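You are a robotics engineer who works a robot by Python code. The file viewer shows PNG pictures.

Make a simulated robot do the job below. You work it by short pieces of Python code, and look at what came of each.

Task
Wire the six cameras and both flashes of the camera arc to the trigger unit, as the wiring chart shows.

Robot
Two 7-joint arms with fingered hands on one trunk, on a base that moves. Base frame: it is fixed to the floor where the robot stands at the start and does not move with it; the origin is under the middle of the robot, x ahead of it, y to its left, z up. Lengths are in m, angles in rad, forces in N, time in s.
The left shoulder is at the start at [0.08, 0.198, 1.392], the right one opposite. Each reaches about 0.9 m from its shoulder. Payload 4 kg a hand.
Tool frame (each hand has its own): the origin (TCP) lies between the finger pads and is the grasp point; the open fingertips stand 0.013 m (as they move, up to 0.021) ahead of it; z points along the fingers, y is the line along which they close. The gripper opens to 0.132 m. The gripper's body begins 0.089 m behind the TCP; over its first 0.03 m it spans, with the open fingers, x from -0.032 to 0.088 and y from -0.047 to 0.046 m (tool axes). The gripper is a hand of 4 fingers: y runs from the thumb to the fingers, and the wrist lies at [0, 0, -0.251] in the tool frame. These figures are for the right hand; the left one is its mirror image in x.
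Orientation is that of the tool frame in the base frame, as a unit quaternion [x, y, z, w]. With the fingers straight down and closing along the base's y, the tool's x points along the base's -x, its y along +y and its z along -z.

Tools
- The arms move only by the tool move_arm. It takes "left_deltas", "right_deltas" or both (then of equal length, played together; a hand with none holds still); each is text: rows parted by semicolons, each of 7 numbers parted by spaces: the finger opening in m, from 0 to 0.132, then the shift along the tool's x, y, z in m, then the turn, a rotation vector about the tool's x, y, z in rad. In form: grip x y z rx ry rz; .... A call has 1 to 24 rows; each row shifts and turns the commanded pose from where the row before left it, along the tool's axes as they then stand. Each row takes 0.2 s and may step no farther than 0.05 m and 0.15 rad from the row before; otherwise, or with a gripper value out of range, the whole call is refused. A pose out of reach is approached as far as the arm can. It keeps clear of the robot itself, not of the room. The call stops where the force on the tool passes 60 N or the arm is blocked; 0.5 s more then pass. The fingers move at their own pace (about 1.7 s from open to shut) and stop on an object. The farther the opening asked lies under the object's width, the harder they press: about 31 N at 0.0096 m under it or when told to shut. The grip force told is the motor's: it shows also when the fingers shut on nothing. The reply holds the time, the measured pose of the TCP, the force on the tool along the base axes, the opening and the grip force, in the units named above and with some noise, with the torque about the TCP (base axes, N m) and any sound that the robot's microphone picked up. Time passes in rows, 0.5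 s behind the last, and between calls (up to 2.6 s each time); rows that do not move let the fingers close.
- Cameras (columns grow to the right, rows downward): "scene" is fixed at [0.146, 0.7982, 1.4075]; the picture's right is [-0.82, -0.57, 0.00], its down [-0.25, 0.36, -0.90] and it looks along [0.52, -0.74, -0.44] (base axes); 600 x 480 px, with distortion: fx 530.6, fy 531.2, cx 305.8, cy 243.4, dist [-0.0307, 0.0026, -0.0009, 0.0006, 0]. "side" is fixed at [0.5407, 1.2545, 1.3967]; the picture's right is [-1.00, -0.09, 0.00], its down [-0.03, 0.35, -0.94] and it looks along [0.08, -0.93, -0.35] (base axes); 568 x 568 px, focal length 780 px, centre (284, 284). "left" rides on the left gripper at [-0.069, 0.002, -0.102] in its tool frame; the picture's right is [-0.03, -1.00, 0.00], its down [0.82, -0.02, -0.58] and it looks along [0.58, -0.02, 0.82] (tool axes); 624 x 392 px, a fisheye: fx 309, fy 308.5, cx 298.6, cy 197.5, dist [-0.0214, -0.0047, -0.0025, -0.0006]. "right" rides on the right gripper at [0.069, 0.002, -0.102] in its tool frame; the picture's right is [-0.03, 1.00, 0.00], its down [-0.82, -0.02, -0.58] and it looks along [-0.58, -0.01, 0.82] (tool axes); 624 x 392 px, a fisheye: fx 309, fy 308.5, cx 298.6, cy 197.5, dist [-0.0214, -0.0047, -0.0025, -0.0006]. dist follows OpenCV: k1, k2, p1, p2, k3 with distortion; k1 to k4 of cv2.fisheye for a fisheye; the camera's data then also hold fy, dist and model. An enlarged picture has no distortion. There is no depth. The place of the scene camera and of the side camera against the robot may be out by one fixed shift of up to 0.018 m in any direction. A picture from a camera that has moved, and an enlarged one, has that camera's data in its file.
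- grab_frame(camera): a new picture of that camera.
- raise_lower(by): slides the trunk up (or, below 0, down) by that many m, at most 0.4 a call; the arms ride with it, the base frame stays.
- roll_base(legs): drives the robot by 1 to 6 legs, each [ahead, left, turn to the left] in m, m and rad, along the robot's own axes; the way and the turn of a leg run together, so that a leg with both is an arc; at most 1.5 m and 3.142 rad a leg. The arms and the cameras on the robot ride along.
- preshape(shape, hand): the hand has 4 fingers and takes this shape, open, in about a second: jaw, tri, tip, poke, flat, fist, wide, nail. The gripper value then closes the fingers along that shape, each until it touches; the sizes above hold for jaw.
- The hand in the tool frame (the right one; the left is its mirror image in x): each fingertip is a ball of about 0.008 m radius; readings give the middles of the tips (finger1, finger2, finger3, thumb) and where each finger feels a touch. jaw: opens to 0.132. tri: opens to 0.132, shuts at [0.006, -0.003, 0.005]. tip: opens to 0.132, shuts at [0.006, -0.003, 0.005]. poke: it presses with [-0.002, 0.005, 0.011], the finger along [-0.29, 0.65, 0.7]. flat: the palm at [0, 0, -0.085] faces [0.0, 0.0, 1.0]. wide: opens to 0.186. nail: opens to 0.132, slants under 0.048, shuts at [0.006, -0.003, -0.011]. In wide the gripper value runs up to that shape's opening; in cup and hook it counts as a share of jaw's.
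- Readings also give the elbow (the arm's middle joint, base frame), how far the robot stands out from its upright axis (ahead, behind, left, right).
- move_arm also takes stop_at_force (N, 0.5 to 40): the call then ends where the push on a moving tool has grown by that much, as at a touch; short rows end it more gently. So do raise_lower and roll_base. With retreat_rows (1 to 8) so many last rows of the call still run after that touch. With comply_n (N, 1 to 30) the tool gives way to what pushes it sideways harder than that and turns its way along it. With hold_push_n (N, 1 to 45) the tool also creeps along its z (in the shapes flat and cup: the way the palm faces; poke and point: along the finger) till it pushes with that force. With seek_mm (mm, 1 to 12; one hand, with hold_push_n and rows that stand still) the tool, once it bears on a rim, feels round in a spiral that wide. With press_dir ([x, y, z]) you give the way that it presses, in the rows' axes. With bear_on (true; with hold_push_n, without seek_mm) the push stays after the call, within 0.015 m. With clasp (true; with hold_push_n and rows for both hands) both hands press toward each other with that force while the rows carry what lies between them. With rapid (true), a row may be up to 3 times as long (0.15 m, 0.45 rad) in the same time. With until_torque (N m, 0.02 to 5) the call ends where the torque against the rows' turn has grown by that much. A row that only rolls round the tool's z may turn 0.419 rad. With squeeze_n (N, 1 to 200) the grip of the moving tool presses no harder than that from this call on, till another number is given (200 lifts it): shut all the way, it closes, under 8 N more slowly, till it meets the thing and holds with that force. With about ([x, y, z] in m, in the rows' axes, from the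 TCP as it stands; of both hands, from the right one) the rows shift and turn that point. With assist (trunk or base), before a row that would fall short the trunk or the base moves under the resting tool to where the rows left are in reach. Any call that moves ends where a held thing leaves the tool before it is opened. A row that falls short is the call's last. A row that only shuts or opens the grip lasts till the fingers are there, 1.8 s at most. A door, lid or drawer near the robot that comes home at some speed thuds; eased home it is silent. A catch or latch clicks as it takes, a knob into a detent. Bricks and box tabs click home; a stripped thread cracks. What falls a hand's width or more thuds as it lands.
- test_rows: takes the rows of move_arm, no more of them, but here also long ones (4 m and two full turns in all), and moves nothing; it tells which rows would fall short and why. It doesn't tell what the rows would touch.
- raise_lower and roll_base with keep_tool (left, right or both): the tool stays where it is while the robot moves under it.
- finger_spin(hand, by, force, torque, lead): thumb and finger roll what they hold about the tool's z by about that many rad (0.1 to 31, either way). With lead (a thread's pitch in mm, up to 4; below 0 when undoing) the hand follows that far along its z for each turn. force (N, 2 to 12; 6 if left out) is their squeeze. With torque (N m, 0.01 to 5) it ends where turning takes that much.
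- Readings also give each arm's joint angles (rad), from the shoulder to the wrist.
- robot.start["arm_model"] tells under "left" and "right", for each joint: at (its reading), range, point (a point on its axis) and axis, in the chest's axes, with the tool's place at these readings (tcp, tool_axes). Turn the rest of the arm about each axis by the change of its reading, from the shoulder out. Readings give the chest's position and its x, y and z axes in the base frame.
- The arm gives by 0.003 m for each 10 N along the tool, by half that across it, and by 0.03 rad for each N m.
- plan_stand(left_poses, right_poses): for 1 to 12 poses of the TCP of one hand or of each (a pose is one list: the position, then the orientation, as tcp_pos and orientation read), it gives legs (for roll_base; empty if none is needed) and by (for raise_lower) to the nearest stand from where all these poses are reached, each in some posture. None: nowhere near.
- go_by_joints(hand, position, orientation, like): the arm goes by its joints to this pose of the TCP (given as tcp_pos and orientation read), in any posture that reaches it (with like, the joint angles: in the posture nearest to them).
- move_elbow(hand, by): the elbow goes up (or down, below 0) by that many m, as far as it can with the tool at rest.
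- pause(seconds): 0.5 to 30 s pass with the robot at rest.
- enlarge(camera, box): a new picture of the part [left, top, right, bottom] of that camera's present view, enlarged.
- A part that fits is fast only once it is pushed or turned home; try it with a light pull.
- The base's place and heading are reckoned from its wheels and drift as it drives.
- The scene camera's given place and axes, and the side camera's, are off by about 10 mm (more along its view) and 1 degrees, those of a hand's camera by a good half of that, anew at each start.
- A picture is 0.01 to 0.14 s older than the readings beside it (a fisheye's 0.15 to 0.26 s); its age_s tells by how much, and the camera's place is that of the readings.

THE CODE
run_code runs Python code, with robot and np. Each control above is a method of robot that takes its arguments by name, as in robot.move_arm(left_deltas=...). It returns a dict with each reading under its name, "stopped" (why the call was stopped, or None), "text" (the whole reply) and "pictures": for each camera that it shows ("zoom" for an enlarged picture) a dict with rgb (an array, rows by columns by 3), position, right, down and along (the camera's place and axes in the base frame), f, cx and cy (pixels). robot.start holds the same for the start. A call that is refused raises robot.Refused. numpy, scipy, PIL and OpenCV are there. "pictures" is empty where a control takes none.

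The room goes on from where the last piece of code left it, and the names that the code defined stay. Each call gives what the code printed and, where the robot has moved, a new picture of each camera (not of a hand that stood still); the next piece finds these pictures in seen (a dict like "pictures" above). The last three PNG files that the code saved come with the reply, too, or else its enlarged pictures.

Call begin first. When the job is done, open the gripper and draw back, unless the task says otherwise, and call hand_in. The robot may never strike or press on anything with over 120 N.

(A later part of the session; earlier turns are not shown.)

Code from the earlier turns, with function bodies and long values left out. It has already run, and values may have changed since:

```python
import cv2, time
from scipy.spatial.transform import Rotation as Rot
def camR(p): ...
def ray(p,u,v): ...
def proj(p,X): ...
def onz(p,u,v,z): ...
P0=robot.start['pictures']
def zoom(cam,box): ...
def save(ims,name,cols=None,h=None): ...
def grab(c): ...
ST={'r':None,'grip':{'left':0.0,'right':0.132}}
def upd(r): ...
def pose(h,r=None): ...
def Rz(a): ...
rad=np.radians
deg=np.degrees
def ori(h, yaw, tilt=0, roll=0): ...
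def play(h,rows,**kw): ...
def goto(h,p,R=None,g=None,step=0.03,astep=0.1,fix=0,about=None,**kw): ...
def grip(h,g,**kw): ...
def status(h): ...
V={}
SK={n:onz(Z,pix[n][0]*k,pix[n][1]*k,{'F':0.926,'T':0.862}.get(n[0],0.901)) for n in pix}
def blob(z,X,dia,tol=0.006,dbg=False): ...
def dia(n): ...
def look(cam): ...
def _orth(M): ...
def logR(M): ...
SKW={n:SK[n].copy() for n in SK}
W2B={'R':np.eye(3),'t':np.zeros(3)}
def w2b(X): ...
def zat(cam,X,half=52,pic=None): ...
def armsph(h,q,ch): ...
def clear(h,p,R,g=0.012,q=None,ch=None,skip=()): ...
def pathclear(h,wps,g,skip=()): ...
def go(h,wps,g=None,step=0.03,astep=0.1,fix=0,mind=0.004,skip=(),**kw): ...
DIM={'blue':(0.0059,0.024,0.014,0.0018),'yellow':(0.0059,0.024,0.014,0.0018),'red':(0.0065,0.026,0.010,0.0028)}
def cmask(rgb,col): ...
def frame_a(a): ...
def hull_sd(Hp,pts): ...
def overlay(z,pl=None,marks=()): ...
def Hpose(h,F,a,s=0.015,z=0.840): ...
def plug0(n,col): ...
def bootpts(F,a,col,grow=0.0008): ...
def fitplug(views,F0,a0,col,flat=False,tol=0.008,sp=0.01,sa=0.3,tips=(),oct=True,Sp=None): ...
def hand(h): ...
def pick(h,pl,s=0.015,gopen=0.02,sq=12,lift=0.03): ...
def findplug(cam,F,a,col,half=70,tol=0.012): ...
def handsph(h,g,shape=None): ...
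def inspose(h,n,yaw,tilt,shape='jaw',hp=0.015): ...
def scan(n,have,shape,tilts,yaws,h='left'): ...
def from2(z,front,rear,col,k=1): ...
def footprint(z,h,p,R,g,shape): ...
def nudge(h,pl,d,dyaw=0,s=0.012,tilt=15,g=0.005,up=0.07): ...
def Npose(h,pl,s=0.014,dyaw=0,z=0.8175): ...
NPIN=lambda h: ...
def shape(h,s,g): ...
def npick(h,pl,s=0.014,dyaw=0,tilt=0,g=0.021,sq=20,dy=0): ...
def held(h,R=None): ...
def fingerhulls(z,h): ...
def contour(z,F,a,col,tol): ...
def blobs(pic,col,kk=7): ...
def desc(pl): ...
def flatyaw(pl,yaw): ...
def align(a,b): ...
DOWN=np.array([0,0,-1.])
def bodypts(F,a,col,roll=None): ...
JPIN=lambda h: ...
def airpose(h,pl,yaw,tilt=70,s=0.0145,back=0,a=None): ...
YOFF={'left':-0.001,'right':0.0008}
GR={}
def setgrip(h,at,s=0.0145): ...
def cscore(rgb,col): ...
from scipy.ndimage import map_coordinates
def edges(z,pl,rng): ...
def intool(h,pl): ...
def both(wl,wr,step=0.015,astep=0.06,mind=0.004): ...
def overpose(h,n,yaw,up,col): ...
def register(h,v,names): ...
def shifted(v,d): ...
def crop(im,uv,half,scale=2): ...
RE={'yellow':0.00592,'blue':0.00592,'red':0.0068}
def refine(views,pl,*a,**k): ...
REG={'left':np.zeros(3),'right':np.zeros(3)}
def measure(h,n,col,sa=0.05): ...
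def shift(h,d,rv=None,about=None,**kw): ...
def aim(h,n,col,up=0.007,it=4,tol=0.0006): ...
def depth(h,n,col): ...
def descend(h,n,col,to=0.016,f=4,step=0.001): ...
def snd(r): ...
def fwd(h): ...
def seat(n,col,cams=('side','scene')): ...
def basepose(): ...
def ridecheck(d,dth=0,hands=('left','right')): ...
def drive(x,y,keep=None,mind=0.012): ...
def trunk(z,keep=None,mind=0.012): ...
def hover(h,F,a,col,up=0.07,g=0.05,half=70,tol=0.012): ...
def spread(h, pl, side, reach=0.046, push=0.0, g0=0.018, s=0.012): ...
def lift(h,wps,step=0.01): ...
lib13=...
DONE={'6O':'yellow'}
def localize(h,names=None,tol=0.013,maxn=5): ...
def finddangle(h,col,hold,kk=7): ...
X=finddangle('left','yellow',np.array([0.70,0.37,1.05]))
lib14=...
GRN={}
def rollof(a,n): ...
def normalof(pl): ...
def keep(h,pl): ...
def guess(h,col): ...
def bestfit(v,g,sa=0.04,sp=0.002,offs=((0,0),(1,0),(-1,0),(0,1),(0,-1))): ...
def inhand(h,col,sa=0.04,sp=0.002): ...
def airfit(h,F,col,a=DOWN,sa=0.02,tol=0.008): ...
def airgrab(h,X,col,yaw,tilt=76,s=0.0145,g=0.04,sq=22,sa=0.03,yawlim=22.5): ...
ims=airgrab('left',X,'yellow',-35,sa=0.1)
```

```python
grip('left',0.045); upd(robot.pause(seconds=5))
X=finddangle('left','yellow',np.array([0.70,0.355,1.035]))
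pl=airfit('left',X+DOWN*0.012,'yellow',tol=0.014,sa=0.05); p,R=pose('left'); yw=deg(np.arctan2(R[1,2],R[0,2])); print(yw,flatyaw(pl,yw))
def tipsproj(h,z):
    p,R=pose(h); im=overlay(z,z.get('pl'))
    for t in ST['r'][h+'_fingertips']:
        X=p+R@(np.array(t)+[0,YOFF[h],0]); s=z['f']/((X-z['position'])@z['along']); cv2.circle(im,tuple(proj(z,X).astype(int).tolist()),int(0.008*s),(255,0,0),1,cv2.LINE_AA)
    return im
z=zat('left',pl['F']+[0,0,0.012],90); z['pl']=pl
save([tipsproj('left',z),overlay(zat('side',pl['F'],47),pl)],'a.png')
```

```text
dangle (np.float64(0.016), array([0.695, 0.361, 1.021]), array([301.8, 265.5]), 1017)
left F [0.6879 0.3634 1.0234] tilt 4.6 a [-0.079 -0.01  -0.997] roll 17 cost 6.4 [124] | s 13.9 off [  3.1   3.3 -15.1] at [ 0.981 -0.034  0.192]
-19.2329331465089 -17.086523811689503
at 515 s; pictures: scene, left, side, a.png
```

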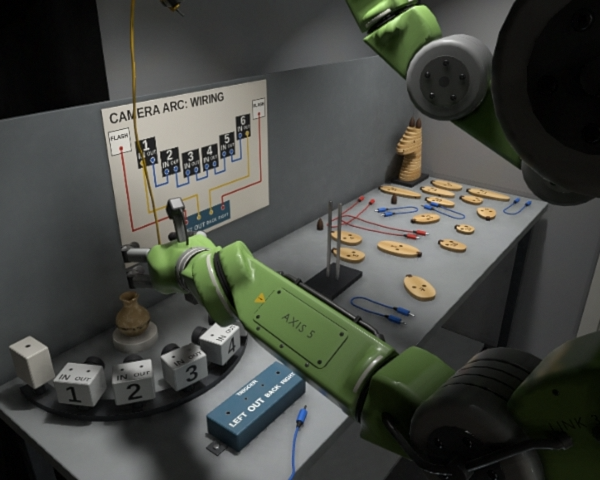

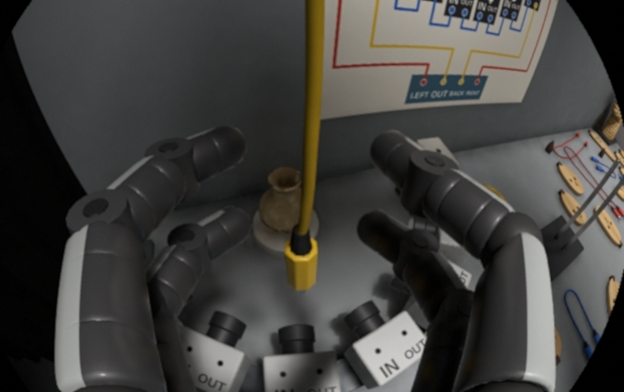

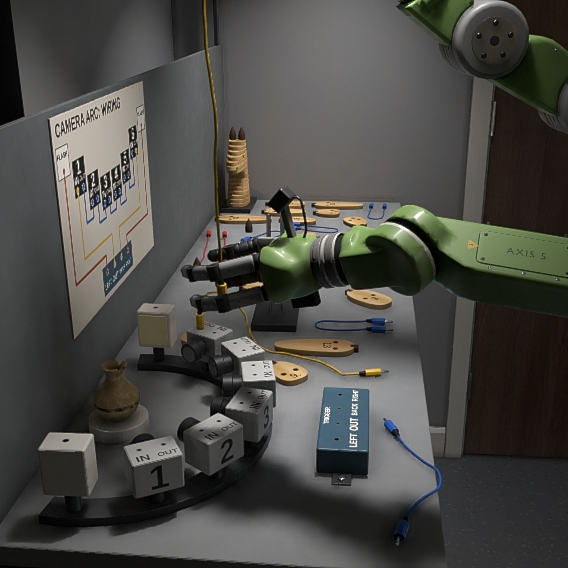

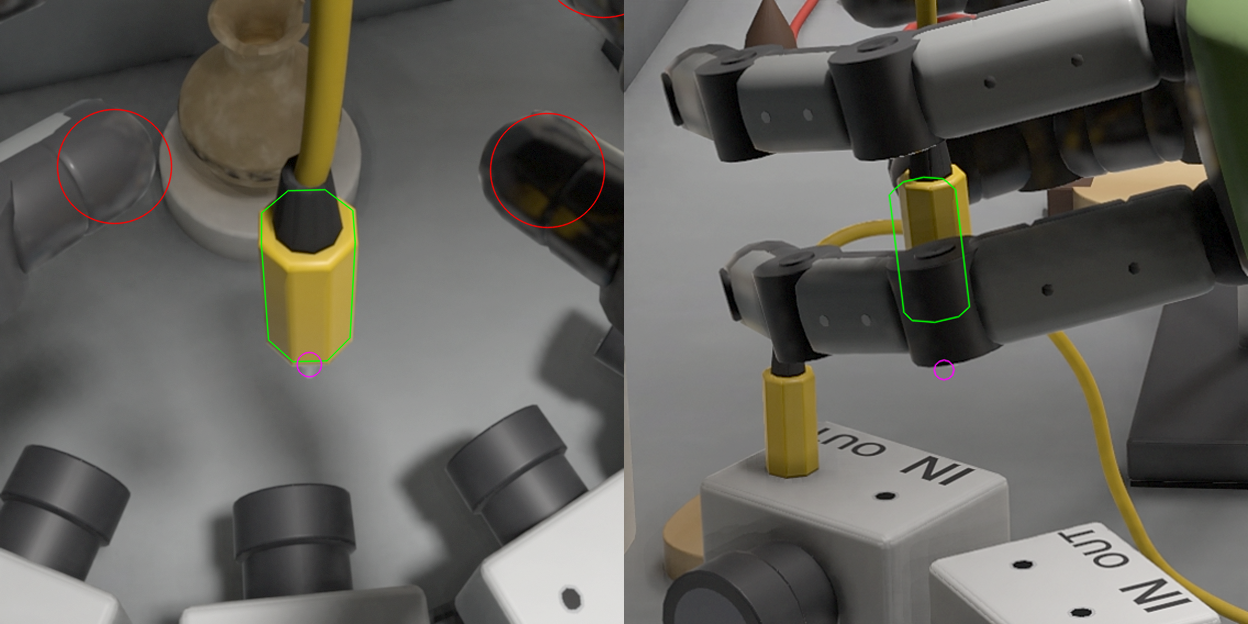

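```python
YOFF['left']=-0.002
def still(h,pl,col,a=DOWN,sa=0.03,n=8):
    for i in range(n):
        upd(robot.pause(seconds=0.5 if i%2==0 else 2.3)); p2=airfit(h,pl['F'],col,a=a,sa=sa,tol=0.014); d=np.linalg.norm((p2['F']-pl['F'])[:2]); pl=p2
        if d<0.0012 and i>0: break
    return pl
def contact(h,n=4):
    T=[];P=[]
    for i in range(n):
        r=upd(robot.pause(seconds=0.5)); t=r.get(h+'_touch')
        if t and t[1] and t[2]: T.append([t[1],t[2]]); P.append(r[h+'_fingertips'][1:3])
    if not T: print('no touch'); return None
    T=np.mean(T,0)*1000;P=np.mean(P,0)*1000; print('  tips',P.round(1).tolist(),'touch-tip',(T-P).round(1).tolist(),'f',r[h+'_finger_force']); return T,P
pl=still('left',pl,'yellow'); a=pl['a']; h='left'; s=0.0145
for i in range(3):
    pg,Rg=airpose(h,pl,yw,76,s,a=a); go(h,[(pg-Rg[:,1]*YOFF[h],Rg)],step=0.008,g=0.03); upd(robot.pause(seconds=0.7))
    pl=airfit(h,pl['F'],'yellow',a=a,sa=0.02)
    if np.hypot(pl['off'][0],pl['off'][2])<0.0009 and abs(pl['off'][1])<0.0012 and abs(pl['s']-s)<0.002: break
keep(h,pl); z=pl['z']; z['pl']=pl; i0=tipsproj(h,z)
play(h,[[0.016,0,0,0,0,0,0]]); print(ST['r']['left_fingertips'])
play(h,[[0.0,0,0,0,0,0,0]]*5,squeeze_n=5); contact(h)
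pl=inhand(h,'yellow'); z=pl['z']; z['pl']=pl
save([i0,tipsproj(h,z),overlay(zat('side',pl['F'],47),pl)],'a.png',h=520)
```

```text
left F [0.6879 0.3634 1.0234] tilt 4.5 a [-0.077 -0.01  -0.997] roll 17 cost 8.5 [123] | s 13.9 off [  3.1   2.5 -15.1] at [ 0.981 -0.035  0.192]
left F [0.6879 0.3634 1.0234] tilt 4.5 a [-0.077 -0.01  -0.997] roll 17 cost 8.2 [123] | s 13.9 off [  3.1   2.5 -15.1] at [ 0.981 -0.035  0.192]
left F [0.6945 0.3599 1.0207] tilt 5.5 a [-0.096 -0.003 -0.995] roll 18 cost 20.5 [159] | s 17.6 off [-1.6 -0.6  7.2] at [0.976 0.005 0.217]
left F [0.7001 0.3584 1.022 ] tilt 4.1 a [-0.07  -0.013 -0.997] roll 17 cost 10.0 [157] | s 11.4 off [-1.6  1.5  6.3] at [ 0.968 -0.001  0.249]
left F [0.7006 0.3589 1.0219] tilt 4.2 a [-0.072 -0.011 -0.997] roll 18 cost 10.1 [152] | s 16.1 off [ 0.1  0.1 -0.4] at [0.969 0.    0.247]
[[-0.0185, 0.0159, 0.005], [0.018, 0.0157, 0.0048], [0.018, -0.0159, 0.0051], [-0.0182, -0.0158, 0.0046]]
  tips [[16.9, 8.6, 4.7], [18.5, -13.0, 5.0]] touch-tip [[1.8, -4.9, -2.1], [0.4, 5.2, -0.8]] f 4.5
left F [0.6993 0.3588 1.0226] tilt 3.3 a [-0.044 -0.037 -0.998] roll 12 cost 43.7 [132] | s 15.5 off [ 0.5 -0.1 -1.9] at [ 0.96  -0.015  0.281]
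   good 14
at 528 s; pictures: scene, left, side, a.png
```

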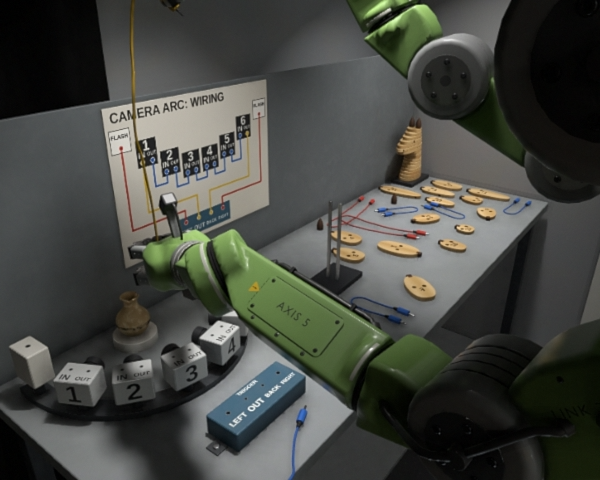

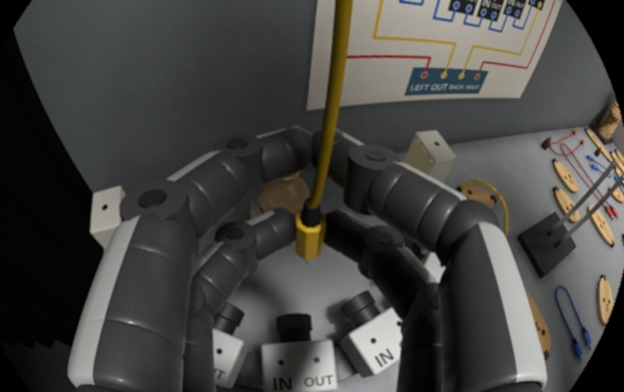

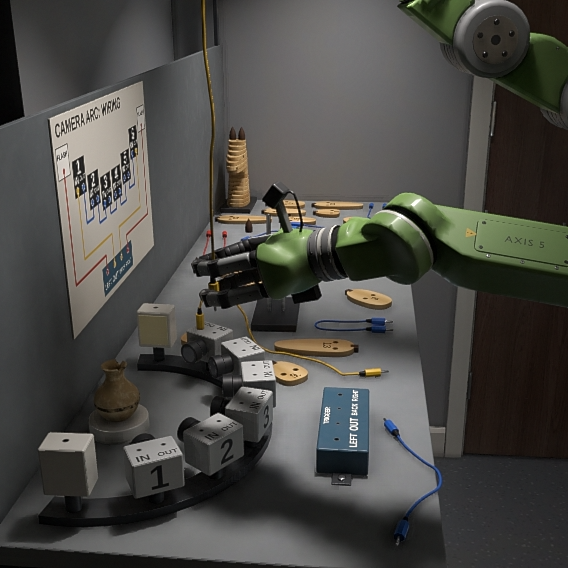

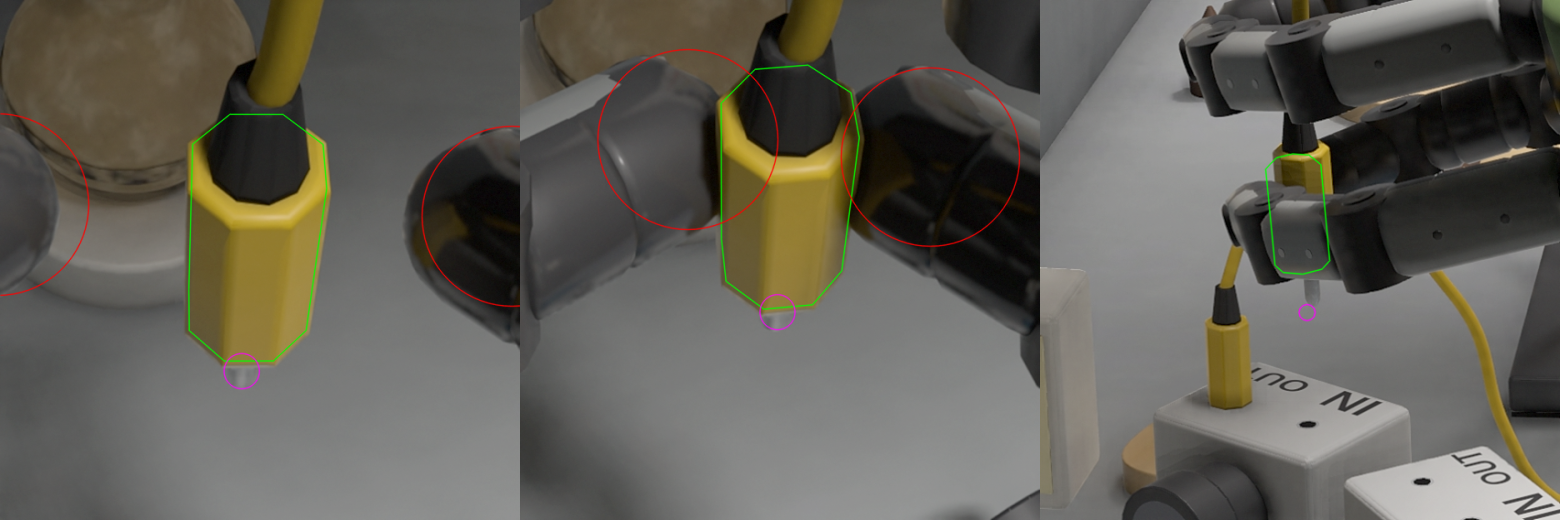

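```python
for i in range(5):
    r=upd(robot.pause(seconds=0.5)); p,R=pose('left'); c=grab('left'); c2=zoom('left',[250,180,354,284])
    print(p,(R.T@(c['position']-p)*1000).round(1),(R.T@(c2['position']-p)*1000).round(1),(R.T@c['right']).round(4),(R.T@c['along']).round(4))
for n in ['s1','s2','s3']:
    p,R=pose('left',V[n+'_r']); c=V[n]; print(n,(R.T@(c['position']-p)*1000).round(1),(R.T@c['right']).round(4),(R.T@c['along']).round(4))
p,R=pose('left',robot.start); c=P0['left']; print((R.T@(c['position']-p)*1000).round(1),(R.T@c['right']).round(4),(R.T@c['along']).round(4))
p,R=pose('right',robot.start); c=P0['right']; print((R.T@(c['position']-p)*1000).round(1),(R.T@c['right']).round(4),(R.T@c['along']).round(4))
save([np.zeros((10,10,3))],'a.png')
```

```text
[0.7036 0.3611 1.0567] [ -68.2    3.3 -101. ] [ -68.2    3.3 -101. ] [-0.0256 -0.9997  0.0014] [ 0.5802 -0.0136  0.8143]
[0.7035 0.3611 1.0566] [ -68.3    3.4 -100.9] [ -68.3    3.4 -100.9] [-0.0256 -0.9997  0.0014] [ 0.5802 -0.0137  0.8143]
[0.7035 0.3611 1.0566] [ -68.4    3.4 -100.8] [ -68.4    3.4 -100.8] [-0.0256 -0.9997  0.0014] [ 0.5802 -0.0137  0.8143]
[0.7036 0.3611 1.0566] [ -68.3    3.4 -100.9] [ -68.3    3.4 -100.9] [-0.0256 -0.9997  0.0014] [ 0.5802 -0.0137  0.8143]
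[0.7035 0.3611 1.0566] [ -68.3    3.4 -100.9] [ -68.3    3.4 -100.9] [-0.0256 -0.9997  0.0014] [ 0.5802 -0.0137  0.8143]
s1 [ -69.4    1.7 -101.1] [-0.025  -0.9997  0.    ] [ 0.5794 -0.0145  0.8149]
s2 [ -69.1    2.5 -100.5] [-0.0278 -0.9997  0.0008] [ 0.5748 -0.0153  0.8182]
s3 [ -70.     2.3 -100.9] [-0.0236 -0.9997 -0.0009] [ 0.5783 -0.0144  0.8157]
[ -69.4    2.6 -100.2] [-0.0252 -0.9997 -0.0008] [ 0.5767 -0.0151  0.8168]
[  68.3    4.1 -102.4] [-0.0284  0.9996 -0.0005] [-0.5755 -0.016   0.8176]
at 531 s; pictures: scene, side, a.png
```

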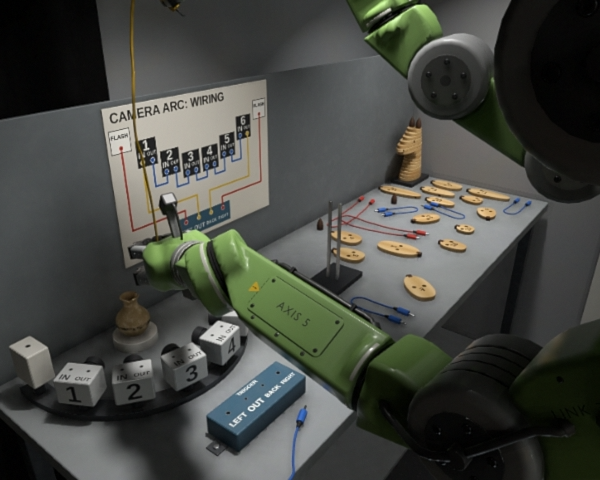

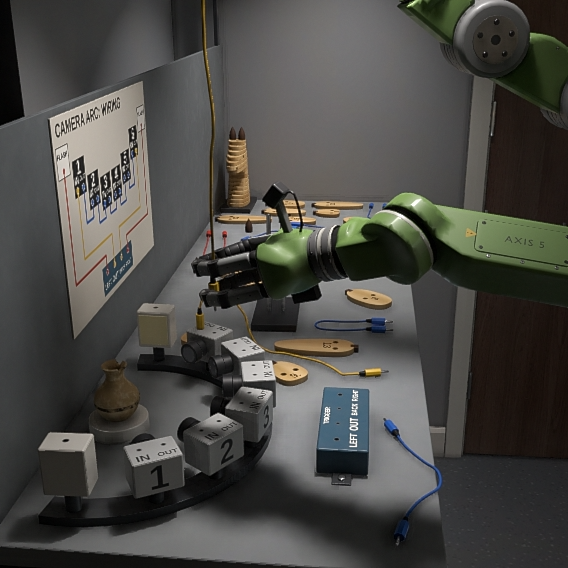

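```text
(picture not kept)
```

```python
lib15=r'''
def _HE(t,right,along):
    r=np.array(right,float); a=np.array(along,float); return np.array(t),_orth(np.array([r,np.cross(a,r),a]).T)
HE={'left':_HE([-0.0692,0.0024,-0.1012],[-0.0255,-0.9997,0],[0.578,-0.0146,0.8159]),'right':_HE([0.069,0.0024,-0.1017],[-0.0262,0.9997,0],[-0.578,-0.015,0.8159])}
def rpose(h,r=None):
    r=r or ST['r']; return np.array(r[h+'_tcp_pos']),Rot.from_quat(r[h+'_orientation']).as_matrix()
CACHE={}
def upd(r):
    ST['r']=r; CACHE.clear(); return r
def grab(c):
    p=robot.grab_frame(camera=c)['pictures'][c]
    if c in HE:
        t,Rc=HE[c]; R=_orth(camR(p))@Rc.T; CACHE[c]=(np.array(p['position'])-R@t,R)
    return p
def pose(h,r=None):
    if r is not None: return rpose(h,r)
    if h not in CACHE: grab(h)
    p,R=CACHE[h]; return p.copy(),R.copy()
def wait(t=0.5): return upd(robot.pause(seconds=t))
'''
exec(lib15)
grip('left',0.035); wait(1)
t0=time.time(); p0,R0=pose('left'); print(time.time()-t0)
for d in [[1,0,0],[1,0,0],[-1,0,0],[-1,0,0],[0,1,0],[0,-1,0],[0,0,1],[0,0,-1]]:
    play('left',[[0.035,*(R0.T@np.array(d)*0.001),0,0,0]]); p,R=pose('left'); print(d,((p-p0)*1000).round(1),(logR(R@R0.T)*1000).round(1),((rpose('left')[0]-p)*1000).round(1))
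F=p+R@(JPIN('left')+[0.014,0,0.003]); z=zat('left',F,90); YOFF['left']=0
save([tipsproj('left',z)],'a.png',h=800)
```

```text
1.8105595111846924
[1, 0, 0] [ 1.3 -0.   0.2] [-0.5 -0.4  0.2] [-1.1 -1.1  1.7]
[1, 0, 0] [ 1.6 -0.2  0.2] [-0.7 -0.1  0.4] [-1.  -1.1  1.7]
[-1, 0, 0] [0.9 0.2 0.6] [-1.3 -1.  -0.2] [0.8 0.2 1.2]
[-1, 0, 0] [-1.6  0.6 -0. ] [-1.  -2.3  0.9] [ 0.3 -0.2 -0.3]
[0, 1, 0] [0.6 1.6 0.6] [-1.1 -0.4  0.4] [-1.7 -0.9 -0. ]
[0, -1, 0] [ 1.7 -0.3  0.6] [-0.4 -1.4 -0.4] [-2.3 -0.2  1. ]
[0, 0, 1] [1.6 0.2 0.8] [ 0.1 -1.2 -0.6] [-2.3 -0.4  1. ]
[0, 0, -1] [ 1.  -0.7 -0.5] [-1.6 -0.1  1.1] [ 0.2 -0.8 -0.4]
at 537 s; pictures: scene, left, side, a.png
```

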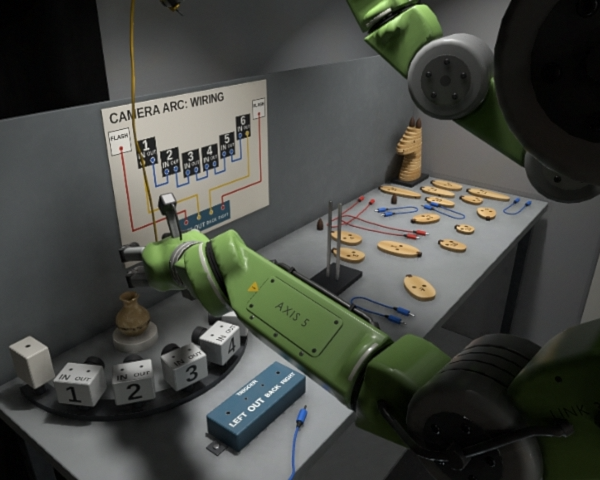

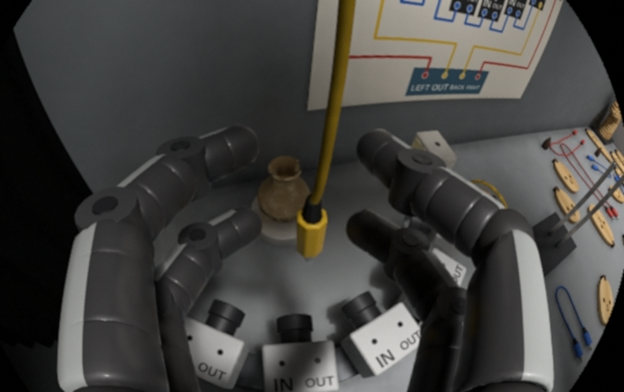

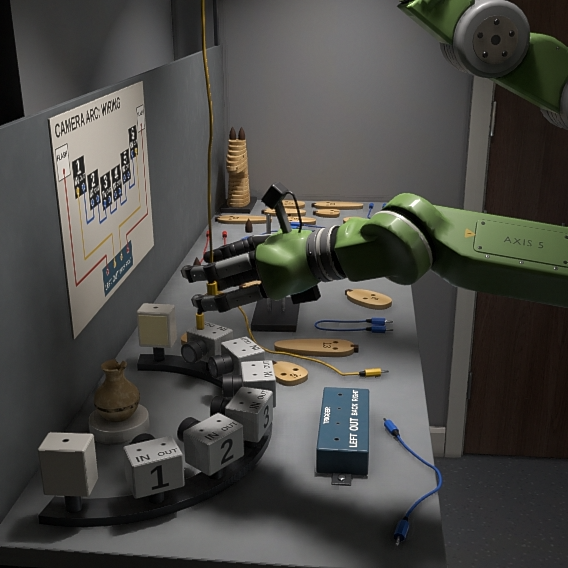

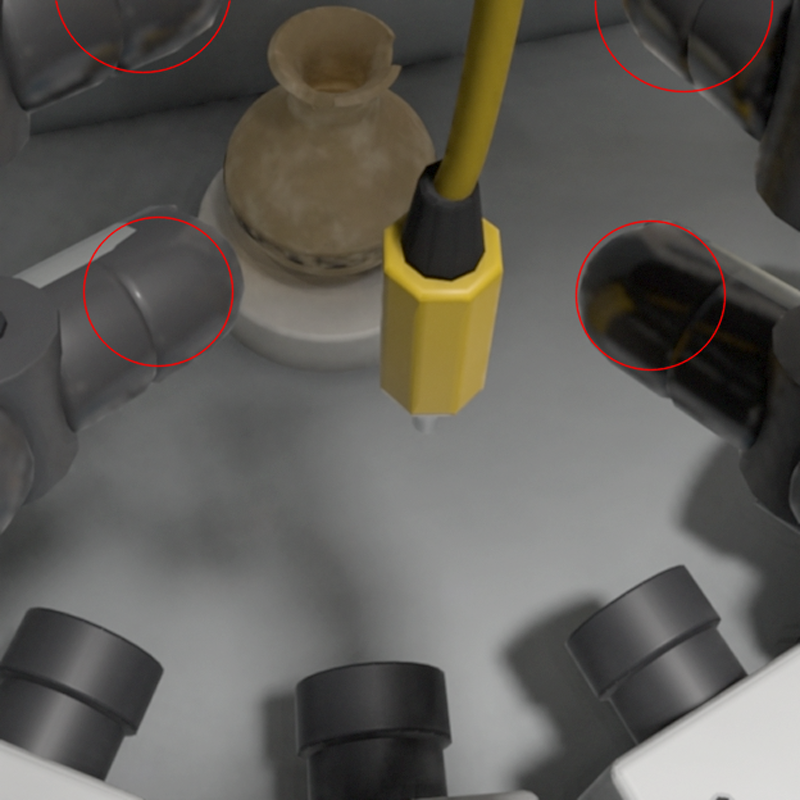

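```python
lib16=r'''
YOFF['left']=-0.0007
def chroma(rgb,col):
    I=cv2.GaussianBlur(rgb.astype(np.float32),(0,0),0.7); R,G,B=I[...,0],I[...,1],I[...,2]
    return {'blue':B-R,'yellow':G-B,'red':R-(G+B)/2}[col]
def edges(z,pl,rng):
    col=pl['col']
    if 'sc' not in z: z['sc']=cscore(z['rgb'],col); z['ch']=chroma(z['rgb'],col)
    s=z['f']/((pl['F']-z['position'])@z['along']); Hp=proj(z,bodypts(pl['F'],pl['a'],col,pl['roll']))
    Hh=Hp[cv2.convexHull(Hp.astype(np.float32),returnPoints=False)[:,0]]; cen=Hh.mean(0); out=[]
    t=np.arange(-rng*s-3,rng*s+3.01,0.5); H,W=z['sc'].shape
    for A,B in zip(Hh,np.roll(Hh,-1,0)):
        L=np.linalg.norm(B-A); n=np.array([(B-A)[1],-(B-A)[0]])/max(L,1e-9)
        if (A-cen)@n<0: n=-n
        m=int(L/(0.00035*s))
        for f in (np.arange(m)+0.5)/max(m,1):
            q=A+(B-A)*f; P=q+t[:,None]*n
            if P.min()<1 or P[:,0].max()>W-2 or P[:,1].max()>H-2: continue
            pr=np.clip(map_coordinates(z['sc'],[P[:,1],P[:,0]],order=1),0,1.15); g=pr[:-8]-pr[8:]; i=g.argmax()
            if g[i]>0.25 and 0<i<len(g)-1 and pr[i]>0.55:
                tt=t[i+4]+np.arange(-5,4.01,0.25); Q=q+tt[:,None]*n; c=map_coordinates(z['ch'],[Q[:,1],Q[:,0]],order=1)
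                gg=np.clip(c[:-6]-c[6:],0,None); j=gg.argmax(); w=np.clip(gg-0.6*gg[j],0,None)
                if gg[j]>1.5: out.append(q+(w@tt[3:-3])/w.sum()*n)
    c=np.array(out).reshape(-1,2)
    if len(c): c=c[hull_sd(proj(z,bootpts(pl['F'],pl['a'],col,0.0003)),c)>0]
    return c,s
'''
exec(lib16)
wait(1); p,R=pose('left'); pic=look('left')
ds=[]
zz=zat('left',(SK['2I']+SK['2O'])/2,60,pic); z2=zat('left',(SK['3I']+SK['3O'])/2,60,pic)
rows=[];b=[]
for z_,ns in((zz,['2I','2O']),(z2,['3I','3O'])):
    for n in ns:
        bb=blob(z_,SK[n],dia(n),0.007)
        if bb: o,d=ray(z_,*bb[1]); M=np.eye(3)-np.outer(d,d); rows.append(M); b.append(M@(SK[n]-o))
dreg=np.linalg.lstsq(np.vstack(rows),np.concatenate(b),rcond=None)[0]; print(len(rows),dreg)
pl=airfit('left',p+R@(JPIN('left')+[0.014,-0.003,0.003]),'yellow',sa=0.05); vh=pl['z']; vsd=zat('side',pl['F'],47)
for r_ in [0.00555,0.0057,0.0058,0.0059]:
    RE['yellow']=r_; p1=refine([vh],pl,DOWN,sa=0.1,sp=0.02); p1s=dict(p1); p1s['F']=p1['F']+dreg; p1s['tip']=p1['tip']+dreg
    print(r_,desc(p1),proj(vsd,p1s['tip']-p1['a']*0.0018).round(1),proj(vsd,p1s['F']-p1['a']*0.034).round(1))
save([overlay(vh,p1),overlay(vsd)],'a.png',h=852)
```

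```text
4 [0.     0.0004 0.001 ]
left F [0.7017 0.3574 1.021 ] tilt 4.3 a [-0.075 -0.006 -0.997] roll 17 cost 11.4 [153] | s 15.6 off [-0.  -2.8  0.1] at [0.97  0.005 0.244]
0.00555 F [0.6985 0.3591 1.0279] tilt 2.3 a [-0.031 -0.026 -0.999] roll 17 cost 14.9 [143] [298.7 307.7] [282.1  95.4]
0.0057 F [0.6998 0.3584 1.0251] tilt 3.0 a [-0.049 -0.018 -0.999] roll 17 cost 13.5 [147] [294.3 319.3] [274. 107.]
0.0058 F [0.7007 0.3579 1.0232] tilt 3.6 a [-0.061 -0.012 -0.998] roll 17 cost 11.7 [150] [291.5 327. ] [268.6 114.7]
0.0059 F [0.7015 0.3575 1.0213] tilt 4.2 a [-0.074 -0.007 -0.997] roll 17 cost 10.6 [152] [288.6 334.7] [263.1 122.4]
at 538 s; pictures: scene, side, a.png
```

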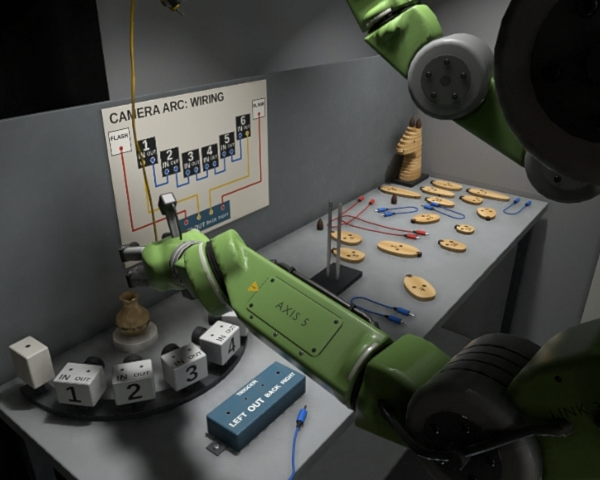

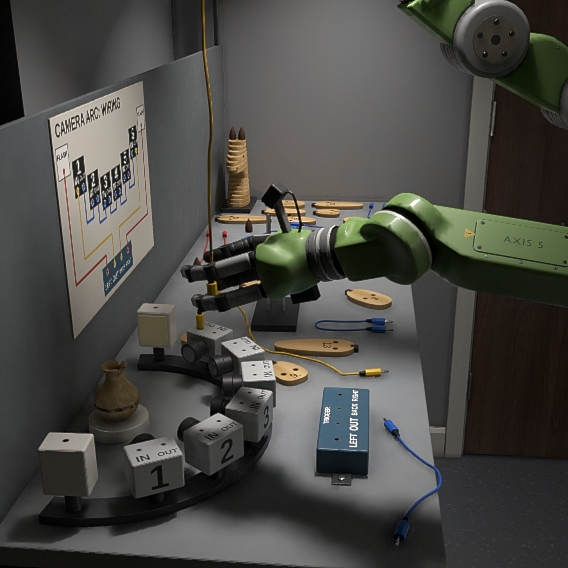

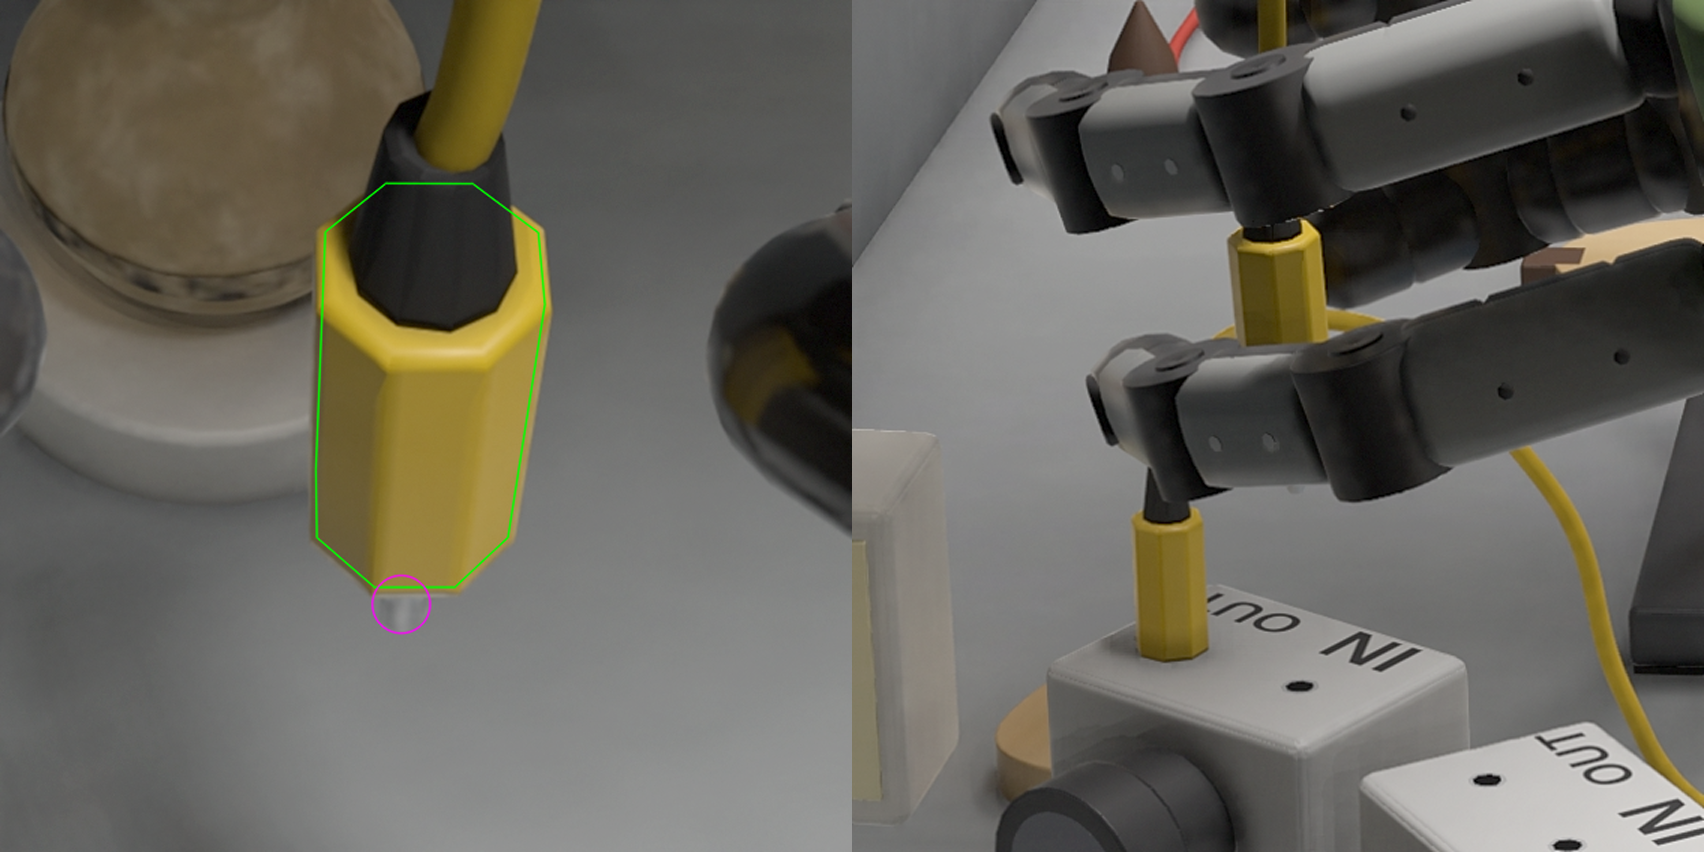

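```python
RE['yellow']=RE['blue']=0.0057
lib17=r'''
def contact(h,n=3):
    T=[];P=[]
    for i in range(n):
        r=wait(0.5); t=r.get(h+'_touch')
        if t and t[1] and t[2]: T.append([t[1],t[2]]); P.append(r[h+'_fingertips'][1:3])
    if not T: print('no touch'); return None
    T=np.mean(T,0)*1000;P=np.mean(P,0)*1000; print('  tips',P.round(1).tolist(),'touch-tip',(T-P).round(1).tolist(),'f',r[h+'_finger_force']); return T,P
def center(h,pl,col,yw,tilt,s=0.0145,g=0.03,zo=0.0002,it=4):
    a=pl['a']
    for i in range(it):
        pg,Rg=airpose(h,pl,yw,tilt,s,a=a); goto(h,pg-Rg@[0,YOFF[h],zo],Rg,step=0.008,g=g); wait(0.7)
        pl=airfit(h,pl['F'],col,a=a,sa=0.03)
        ez=np.hypot(pl['off'][0],pl['off'][2]-zo)
        if ez<0.0008 and abs(pl['off'][1])<0.0012 and abs(pl['s']-s)<0.002: break
    assert ez<0.0013 and abs(pl['off'][1])<0.0025 and abs(pl['s']-s)<0.003,'not centred'
    return pl
def close(h,pl,col,sqs=(10,16)):
    keep(h,pl); GR[h]=(pl['Ft']-[0,pl['off'][1],0],pl['at'])
    play(h,[[DIM[col][0]*2+0.006,0,0,0,0,0,0]]); play(h,[[0.0,0,0,0,0,0,0]]*5,squeeze_n=5); c=contact(h)
    for sq in sqs:
        assert c is not None and abs((c[0]-c[1])[:,2].mean())<1.6,'off the flats'
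        play(h,[[0.0,0,0,0,0,0,0]]*3,squeeze_n=sq); c=contact(h)
    assert held(h)
    Ft,at=GR[h]; GR[h]=(Ft+[0,c[1][:,1].mean()/1000,0],at)
    pl=inhand(h,col); keep(h,pl); return pl
def airgrab(h,X,col,yaw,tilt=76,s=0.0145,g=0.04,sa=0.08,yawlim=22.5,sqs=(10,16)):
    pl=airfit(h,X+DOWN*0.012,col,tol=0.014,sa=sa); yw=np.clip(flatyaw(pl,yaw),yaw-yawlim,yaw+yawlim); print('yaw',round(yw,1))
    p1,R1=airpose(h,pl,yw,tilt,s,back=0.05); p2,_=airpose(h,pl,yw,tilt,s,back=0.02)
    go(h,[(p1,R1),(p2,R1)],g=g,step=0.015); wait(1)
    pl=airfit(h,pl['F'],col,sa=sa); y2=flatyaw(pl,yw)
    if abs(y2-yaw)<=yawlim+8: yw=y2
    pl=center(h,pl,col,yw,tilt,s); i0=overlay(pl['z'],pl)
    pl=close(h,pl,col,sqs); return [i0,overlay(pl['z'],pl)]
'''
exec(lib17)
pl=airfit('left',pl['F'],'yellow',sa=0.05)
pl=center('left',pl,'yellow',flatyaw(pl,yw),76); i0=overlay(pl['z'],pl)
pl=close('left',pl,'yellow')
save([i0,overlay(pl['z'],pl)],'a.png',h=480)
```

```text
left F [0.6997 0.3584 1.0253] tilt 2.9 a [-0.046 -0.021 -0.999] roll 18 cost 11.0 [145] | s 11.4 off [ 0.8 -2.6 -2.7] at [0.961 0.001 0.275]
left F [0.6995 0.3579 1.026 ] tilt 2.7 a [-0.042 -0.02  -0.999] roll 16 cost 14.1 [149] | s 15.3 off [ 0.   0.6 -0. ] at [ 0.969 -0.001  0.248]
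  tips [[18.2, 12.0, 5.9], [17.9, -11.0, 5.4]] touch-tip [[-0.1, -5.9, 0.2], [1.1, 6.0, 0.2]] f 5.3
  tips [[17.9, 11.3, 6.1], [17.9, -11.0, 5.4]] touch-tip [[0.1, -5.1, -0.1], [-0.3, 6.0, 0.0]] f 10.4
  tips [[17.9, 11.3, 6.1], [17.3, -9.9, 6.1]] touch-tip [[0.2, -5.5, -0.1], [0.7, 4.7, -0.4]] f 15.7
left F [0.7013 0.357  1.0258] tilt 2.5 a [-0.03  -0.032 -0.999] roll 18 cost 25.2 [115] | s 15.5 off [-0.4  0.4  1.5] at [ 0.965 -0.009  0.263]
   good 100
at 548 s; pictures: scene, left, side, a.png
```

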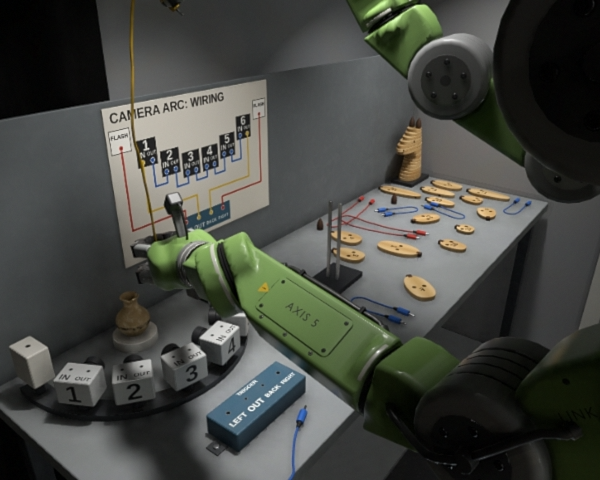

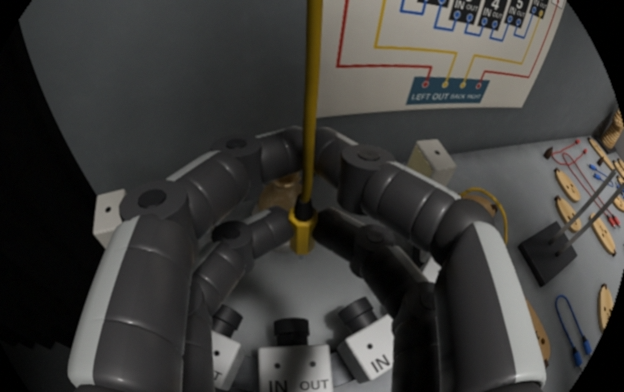

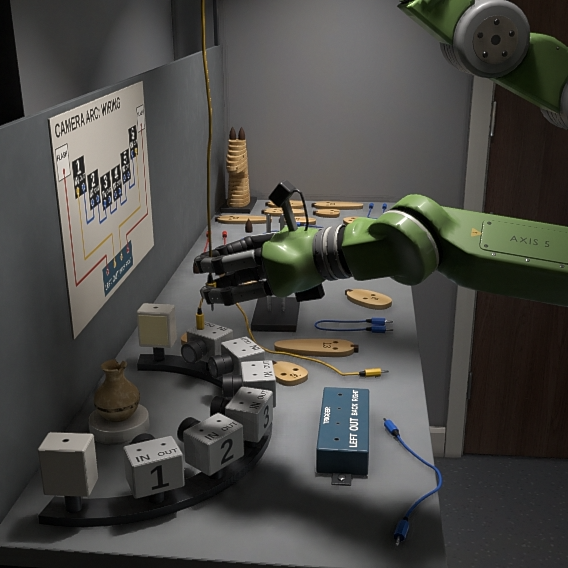

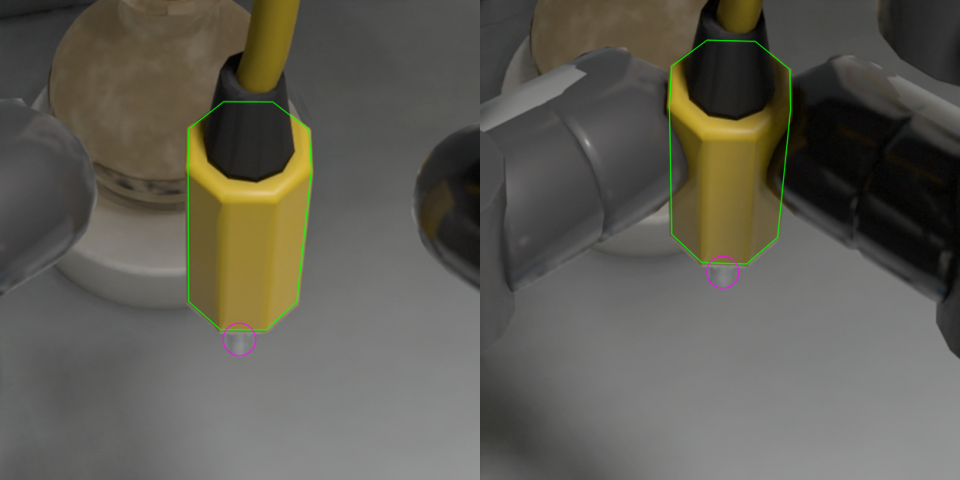

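```python
lib18=r'''
def measure(h,n,col,sa=0.03,refit=True):
    pic=look(h); g=guess(h,col); mid=(g['F']-g['a']*0.012+SK[n])/2; v=zat(h,mid,56,pic)
    d,got=register(h,v,[n])
    if d is None: print('  socket not seen'); d=REG[h]
    REG[h]=d; pl=g
    if refit:
        p2=bestfit(v,g,sa,0.0015,offs=((0,0),(1,0),(-1,0))); intool(h,p2)
        if p2['good']>45: pl=p2; keep(h,pl)
        else: print('  poor fit, kept old',p2['good'])
    p,R=pose(h); pl['Ft']=R.T@(pl['F']-p); pl['at']=R.T@pl['a']; pl['z']=v; pl['d']=d; pl['seen']=bool(got)
    pl['e']=pl['tip']+d-SK[n]; print('  reg',(d*1000).round(1),'tip-socket mm',(pl['e']*1000).round(1),'tilt',round(deg(np.arccos(-pl['a'][2])),1)); return pl
def aim(h,n,col,up=0.011,it=4,tol=0.0007):
    for i in range(it):
        wait(0.5); pl=measure(h,n,col,refit=(i==0)); e=pl['e']-[0,0,up]; tl=np.arccos(-pl['a'][2])
        if np.hypot(*e[:2])<tol and abs(e[2])<0.003 and tl<rad(1.8): pl['res']=e; return pl
        if i==it-1: pl['res']=e; return pl
        rv=logR(align(pl['a'],DOWN)) if tl>rad(1.2) else None
        if abs(e[2])<0.0015: e[2]=0
        shift(h,-e,rv,pl['Ft']+pl['at']*DIM[col][2])
def descend(h,n,col,pl,f=3.5):
    e=pl['e']; R=pose(h)[1]; g=ST['grip'][h]
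    rows=[[g,*(R.T@[-e[0],-e[1],-(e[2]-0.004)/2]),0,0,0],[g,*(R.T@[0,0,-(e[2]-0.004)/2]),0,0,0]]+[[g,*(R.T@[0,0,-0.001]),0,0,0]]*14
    r=play(h,rows,stop_at_force=f); t=depth(h,n,col); print('  tip',(t*1000).round(1),'F',r[h+'_wrist_force'],snd(r)); return t
def pushhome(h,n,col,fmax=16,nmax=16):
    R=pose(h)[1]; g=ST['grip'][h]; snap=False; log=[]; z0=[g,0,0,0,0,0,0]; extra=0; lat=np.zeros(3)
    for i in range(nmax):
        r=play(h,[[g,*(R.T@(lat+[0,0,-0.0015])),0,0,0],z0,z0]); F=np.array(r[h+'_mean force']); s=snd(r); log.append((round(F[2],1),s[0][7:] if s else ''))
        lat=np.clip(np.where(np.abs(F[:2])>1.5,F[:2],0)*0.00025,-0.0008,0.0008); lat=np.r_[lat,0]
        if snap: extra+=1
        if any('snap' in x or 'click' in x for x in s): snap=True
        if (snap and (extra>=2 or (extra>=1 and F[2]>9))) or np.linalg.norm(F)>fmax: break
    print('  push',log,'tip',(depth(h,n,col)*1000).round(1),'F',F); log=[]
    for i in range(14):
        st=0.003 if F[2]>6 else 0.0015 if F[2]>2 else 0.001
        r=play(h,[[g,*(R.T@[0,0,st]),0,0,0],z0,z0]); F=np.array(r[h+'_mean force']); log.append(round(F[2],1))
        if F[2]<(-1.2 if snap else 0.7): break
    print('  back',log,'tip',(depth(h,n,col)*1000).round(1),snd(r)); hand(h)
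    if snap: play(h,[[g,*(R.T@[0,0,-0.001]),0,0,0]])
    return snap
def insert(h,n,col,fmax=16):
    pl=aim(h,n,col); im=overlay(pl['z'],pl); assert np.hypot(*pl['res'][:2])<0.0015
    t=descend(h,n,col,pl)
    if t[2]>-0.003: print('NOT IN THE HOLE'); return False,im
    return pushhome(h,n,col,fmax),im
'''
exec(lib18)
pL,RL=overpose('left','1I',-25,0.013,'yellow'); pR,RR=pose('right')
both([(pL+[-0.02,-0.02,0.07],RL),(pL,RL)],[([0.72,0.42,1.345],ori('right',55,55)),([0.74,0.44,1.255],ori('right',55,50))])
status('left'); status('right')
ok,im=insert('left','1I','yellow'); print(ok)
save([im,zat('side',SK['1I']+[0,0,0.02],47)],'a.png',h=480)
```

```text
left p [0.7632, 0.497, 0.9597] q [0.257, -0.005, 0.586, 0.864, 1.534, -0.82, 0.316] F [0.1, -1.1, -0.2] w 0.0001 16.2 elbow [0.2503, 0.5172, 1.1009] chest [0.062, 0.2905, 1.3874]
right p [0.7398, 0.4382, 1.2536] q [-0.358, 0.511, 0.988, 0.705, 0.969, -1.723, 1.625] F [0.1, -0.4, -0.3] w 0.0 19.6 elbow [0.3781, 0.1833, 1.2645] chest [0.062, 0.2905, 1.3874]
left F [0.7659 0.4962 0.9245] tilt 0.1 a [ 0.002 -0.    -1.   ] roll 25 cost 23.2 [117] | s 15.4 off [-0.3  0.4  1.3] at [ 0.966 -0.005  0.259]
  reg [-0.3  0.6 -0.3] tip-socket mm [ 0.4  2.4 11.2] tilt 0.1
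  reg [ 1.1 -0.8  0.7] tip-socket mm [ 0.4  0.3 12.2] tilt 0.2
STOPPED stopped in row 14 (left hand): the force on the tool changed by as much as was asked; the commanded pose now lies on the row's line, as far along as the tool got
  tip [-0.  -0.9 -4.6] F [0.3, 0.4, 1.1] []
  push [(np.float64(2.7), ''), (np.float64(2.8), ''), (np.float64(2.6), ''), (np.float64(4.5), ''), (np.float64(6.2), ''), (np.float64(7.2), ''), (np.float64(9.7), ''), (np.float64(10.1), ''), (np.float64(8.5), 'snap'), (np.float64(8.2), ''), (np.float64(10.0), '')] tip [  1.6  -2.5 -14.9] F [-0.55 -0.09  9.98]
  back [np.float64(7.1), np.float64(3.8), np.float64(1.0), np.float64(-1.1), np.float64(-3.0)] tip [ -0.3  -2.2 -13.8] []
left w 0.0001 f 15.6 tips [[0.0179, 0.0113, 0.0061], [0.0173, -0.0099, 0.0061]] touch [None, [0.0183, 0.0066, 0.0058], [0.018, -0.0053, 0.0061], None] F [3.47, 1.03, -3.05]
True
at 573 s; pictures: scene, right, left, side, a.png
```

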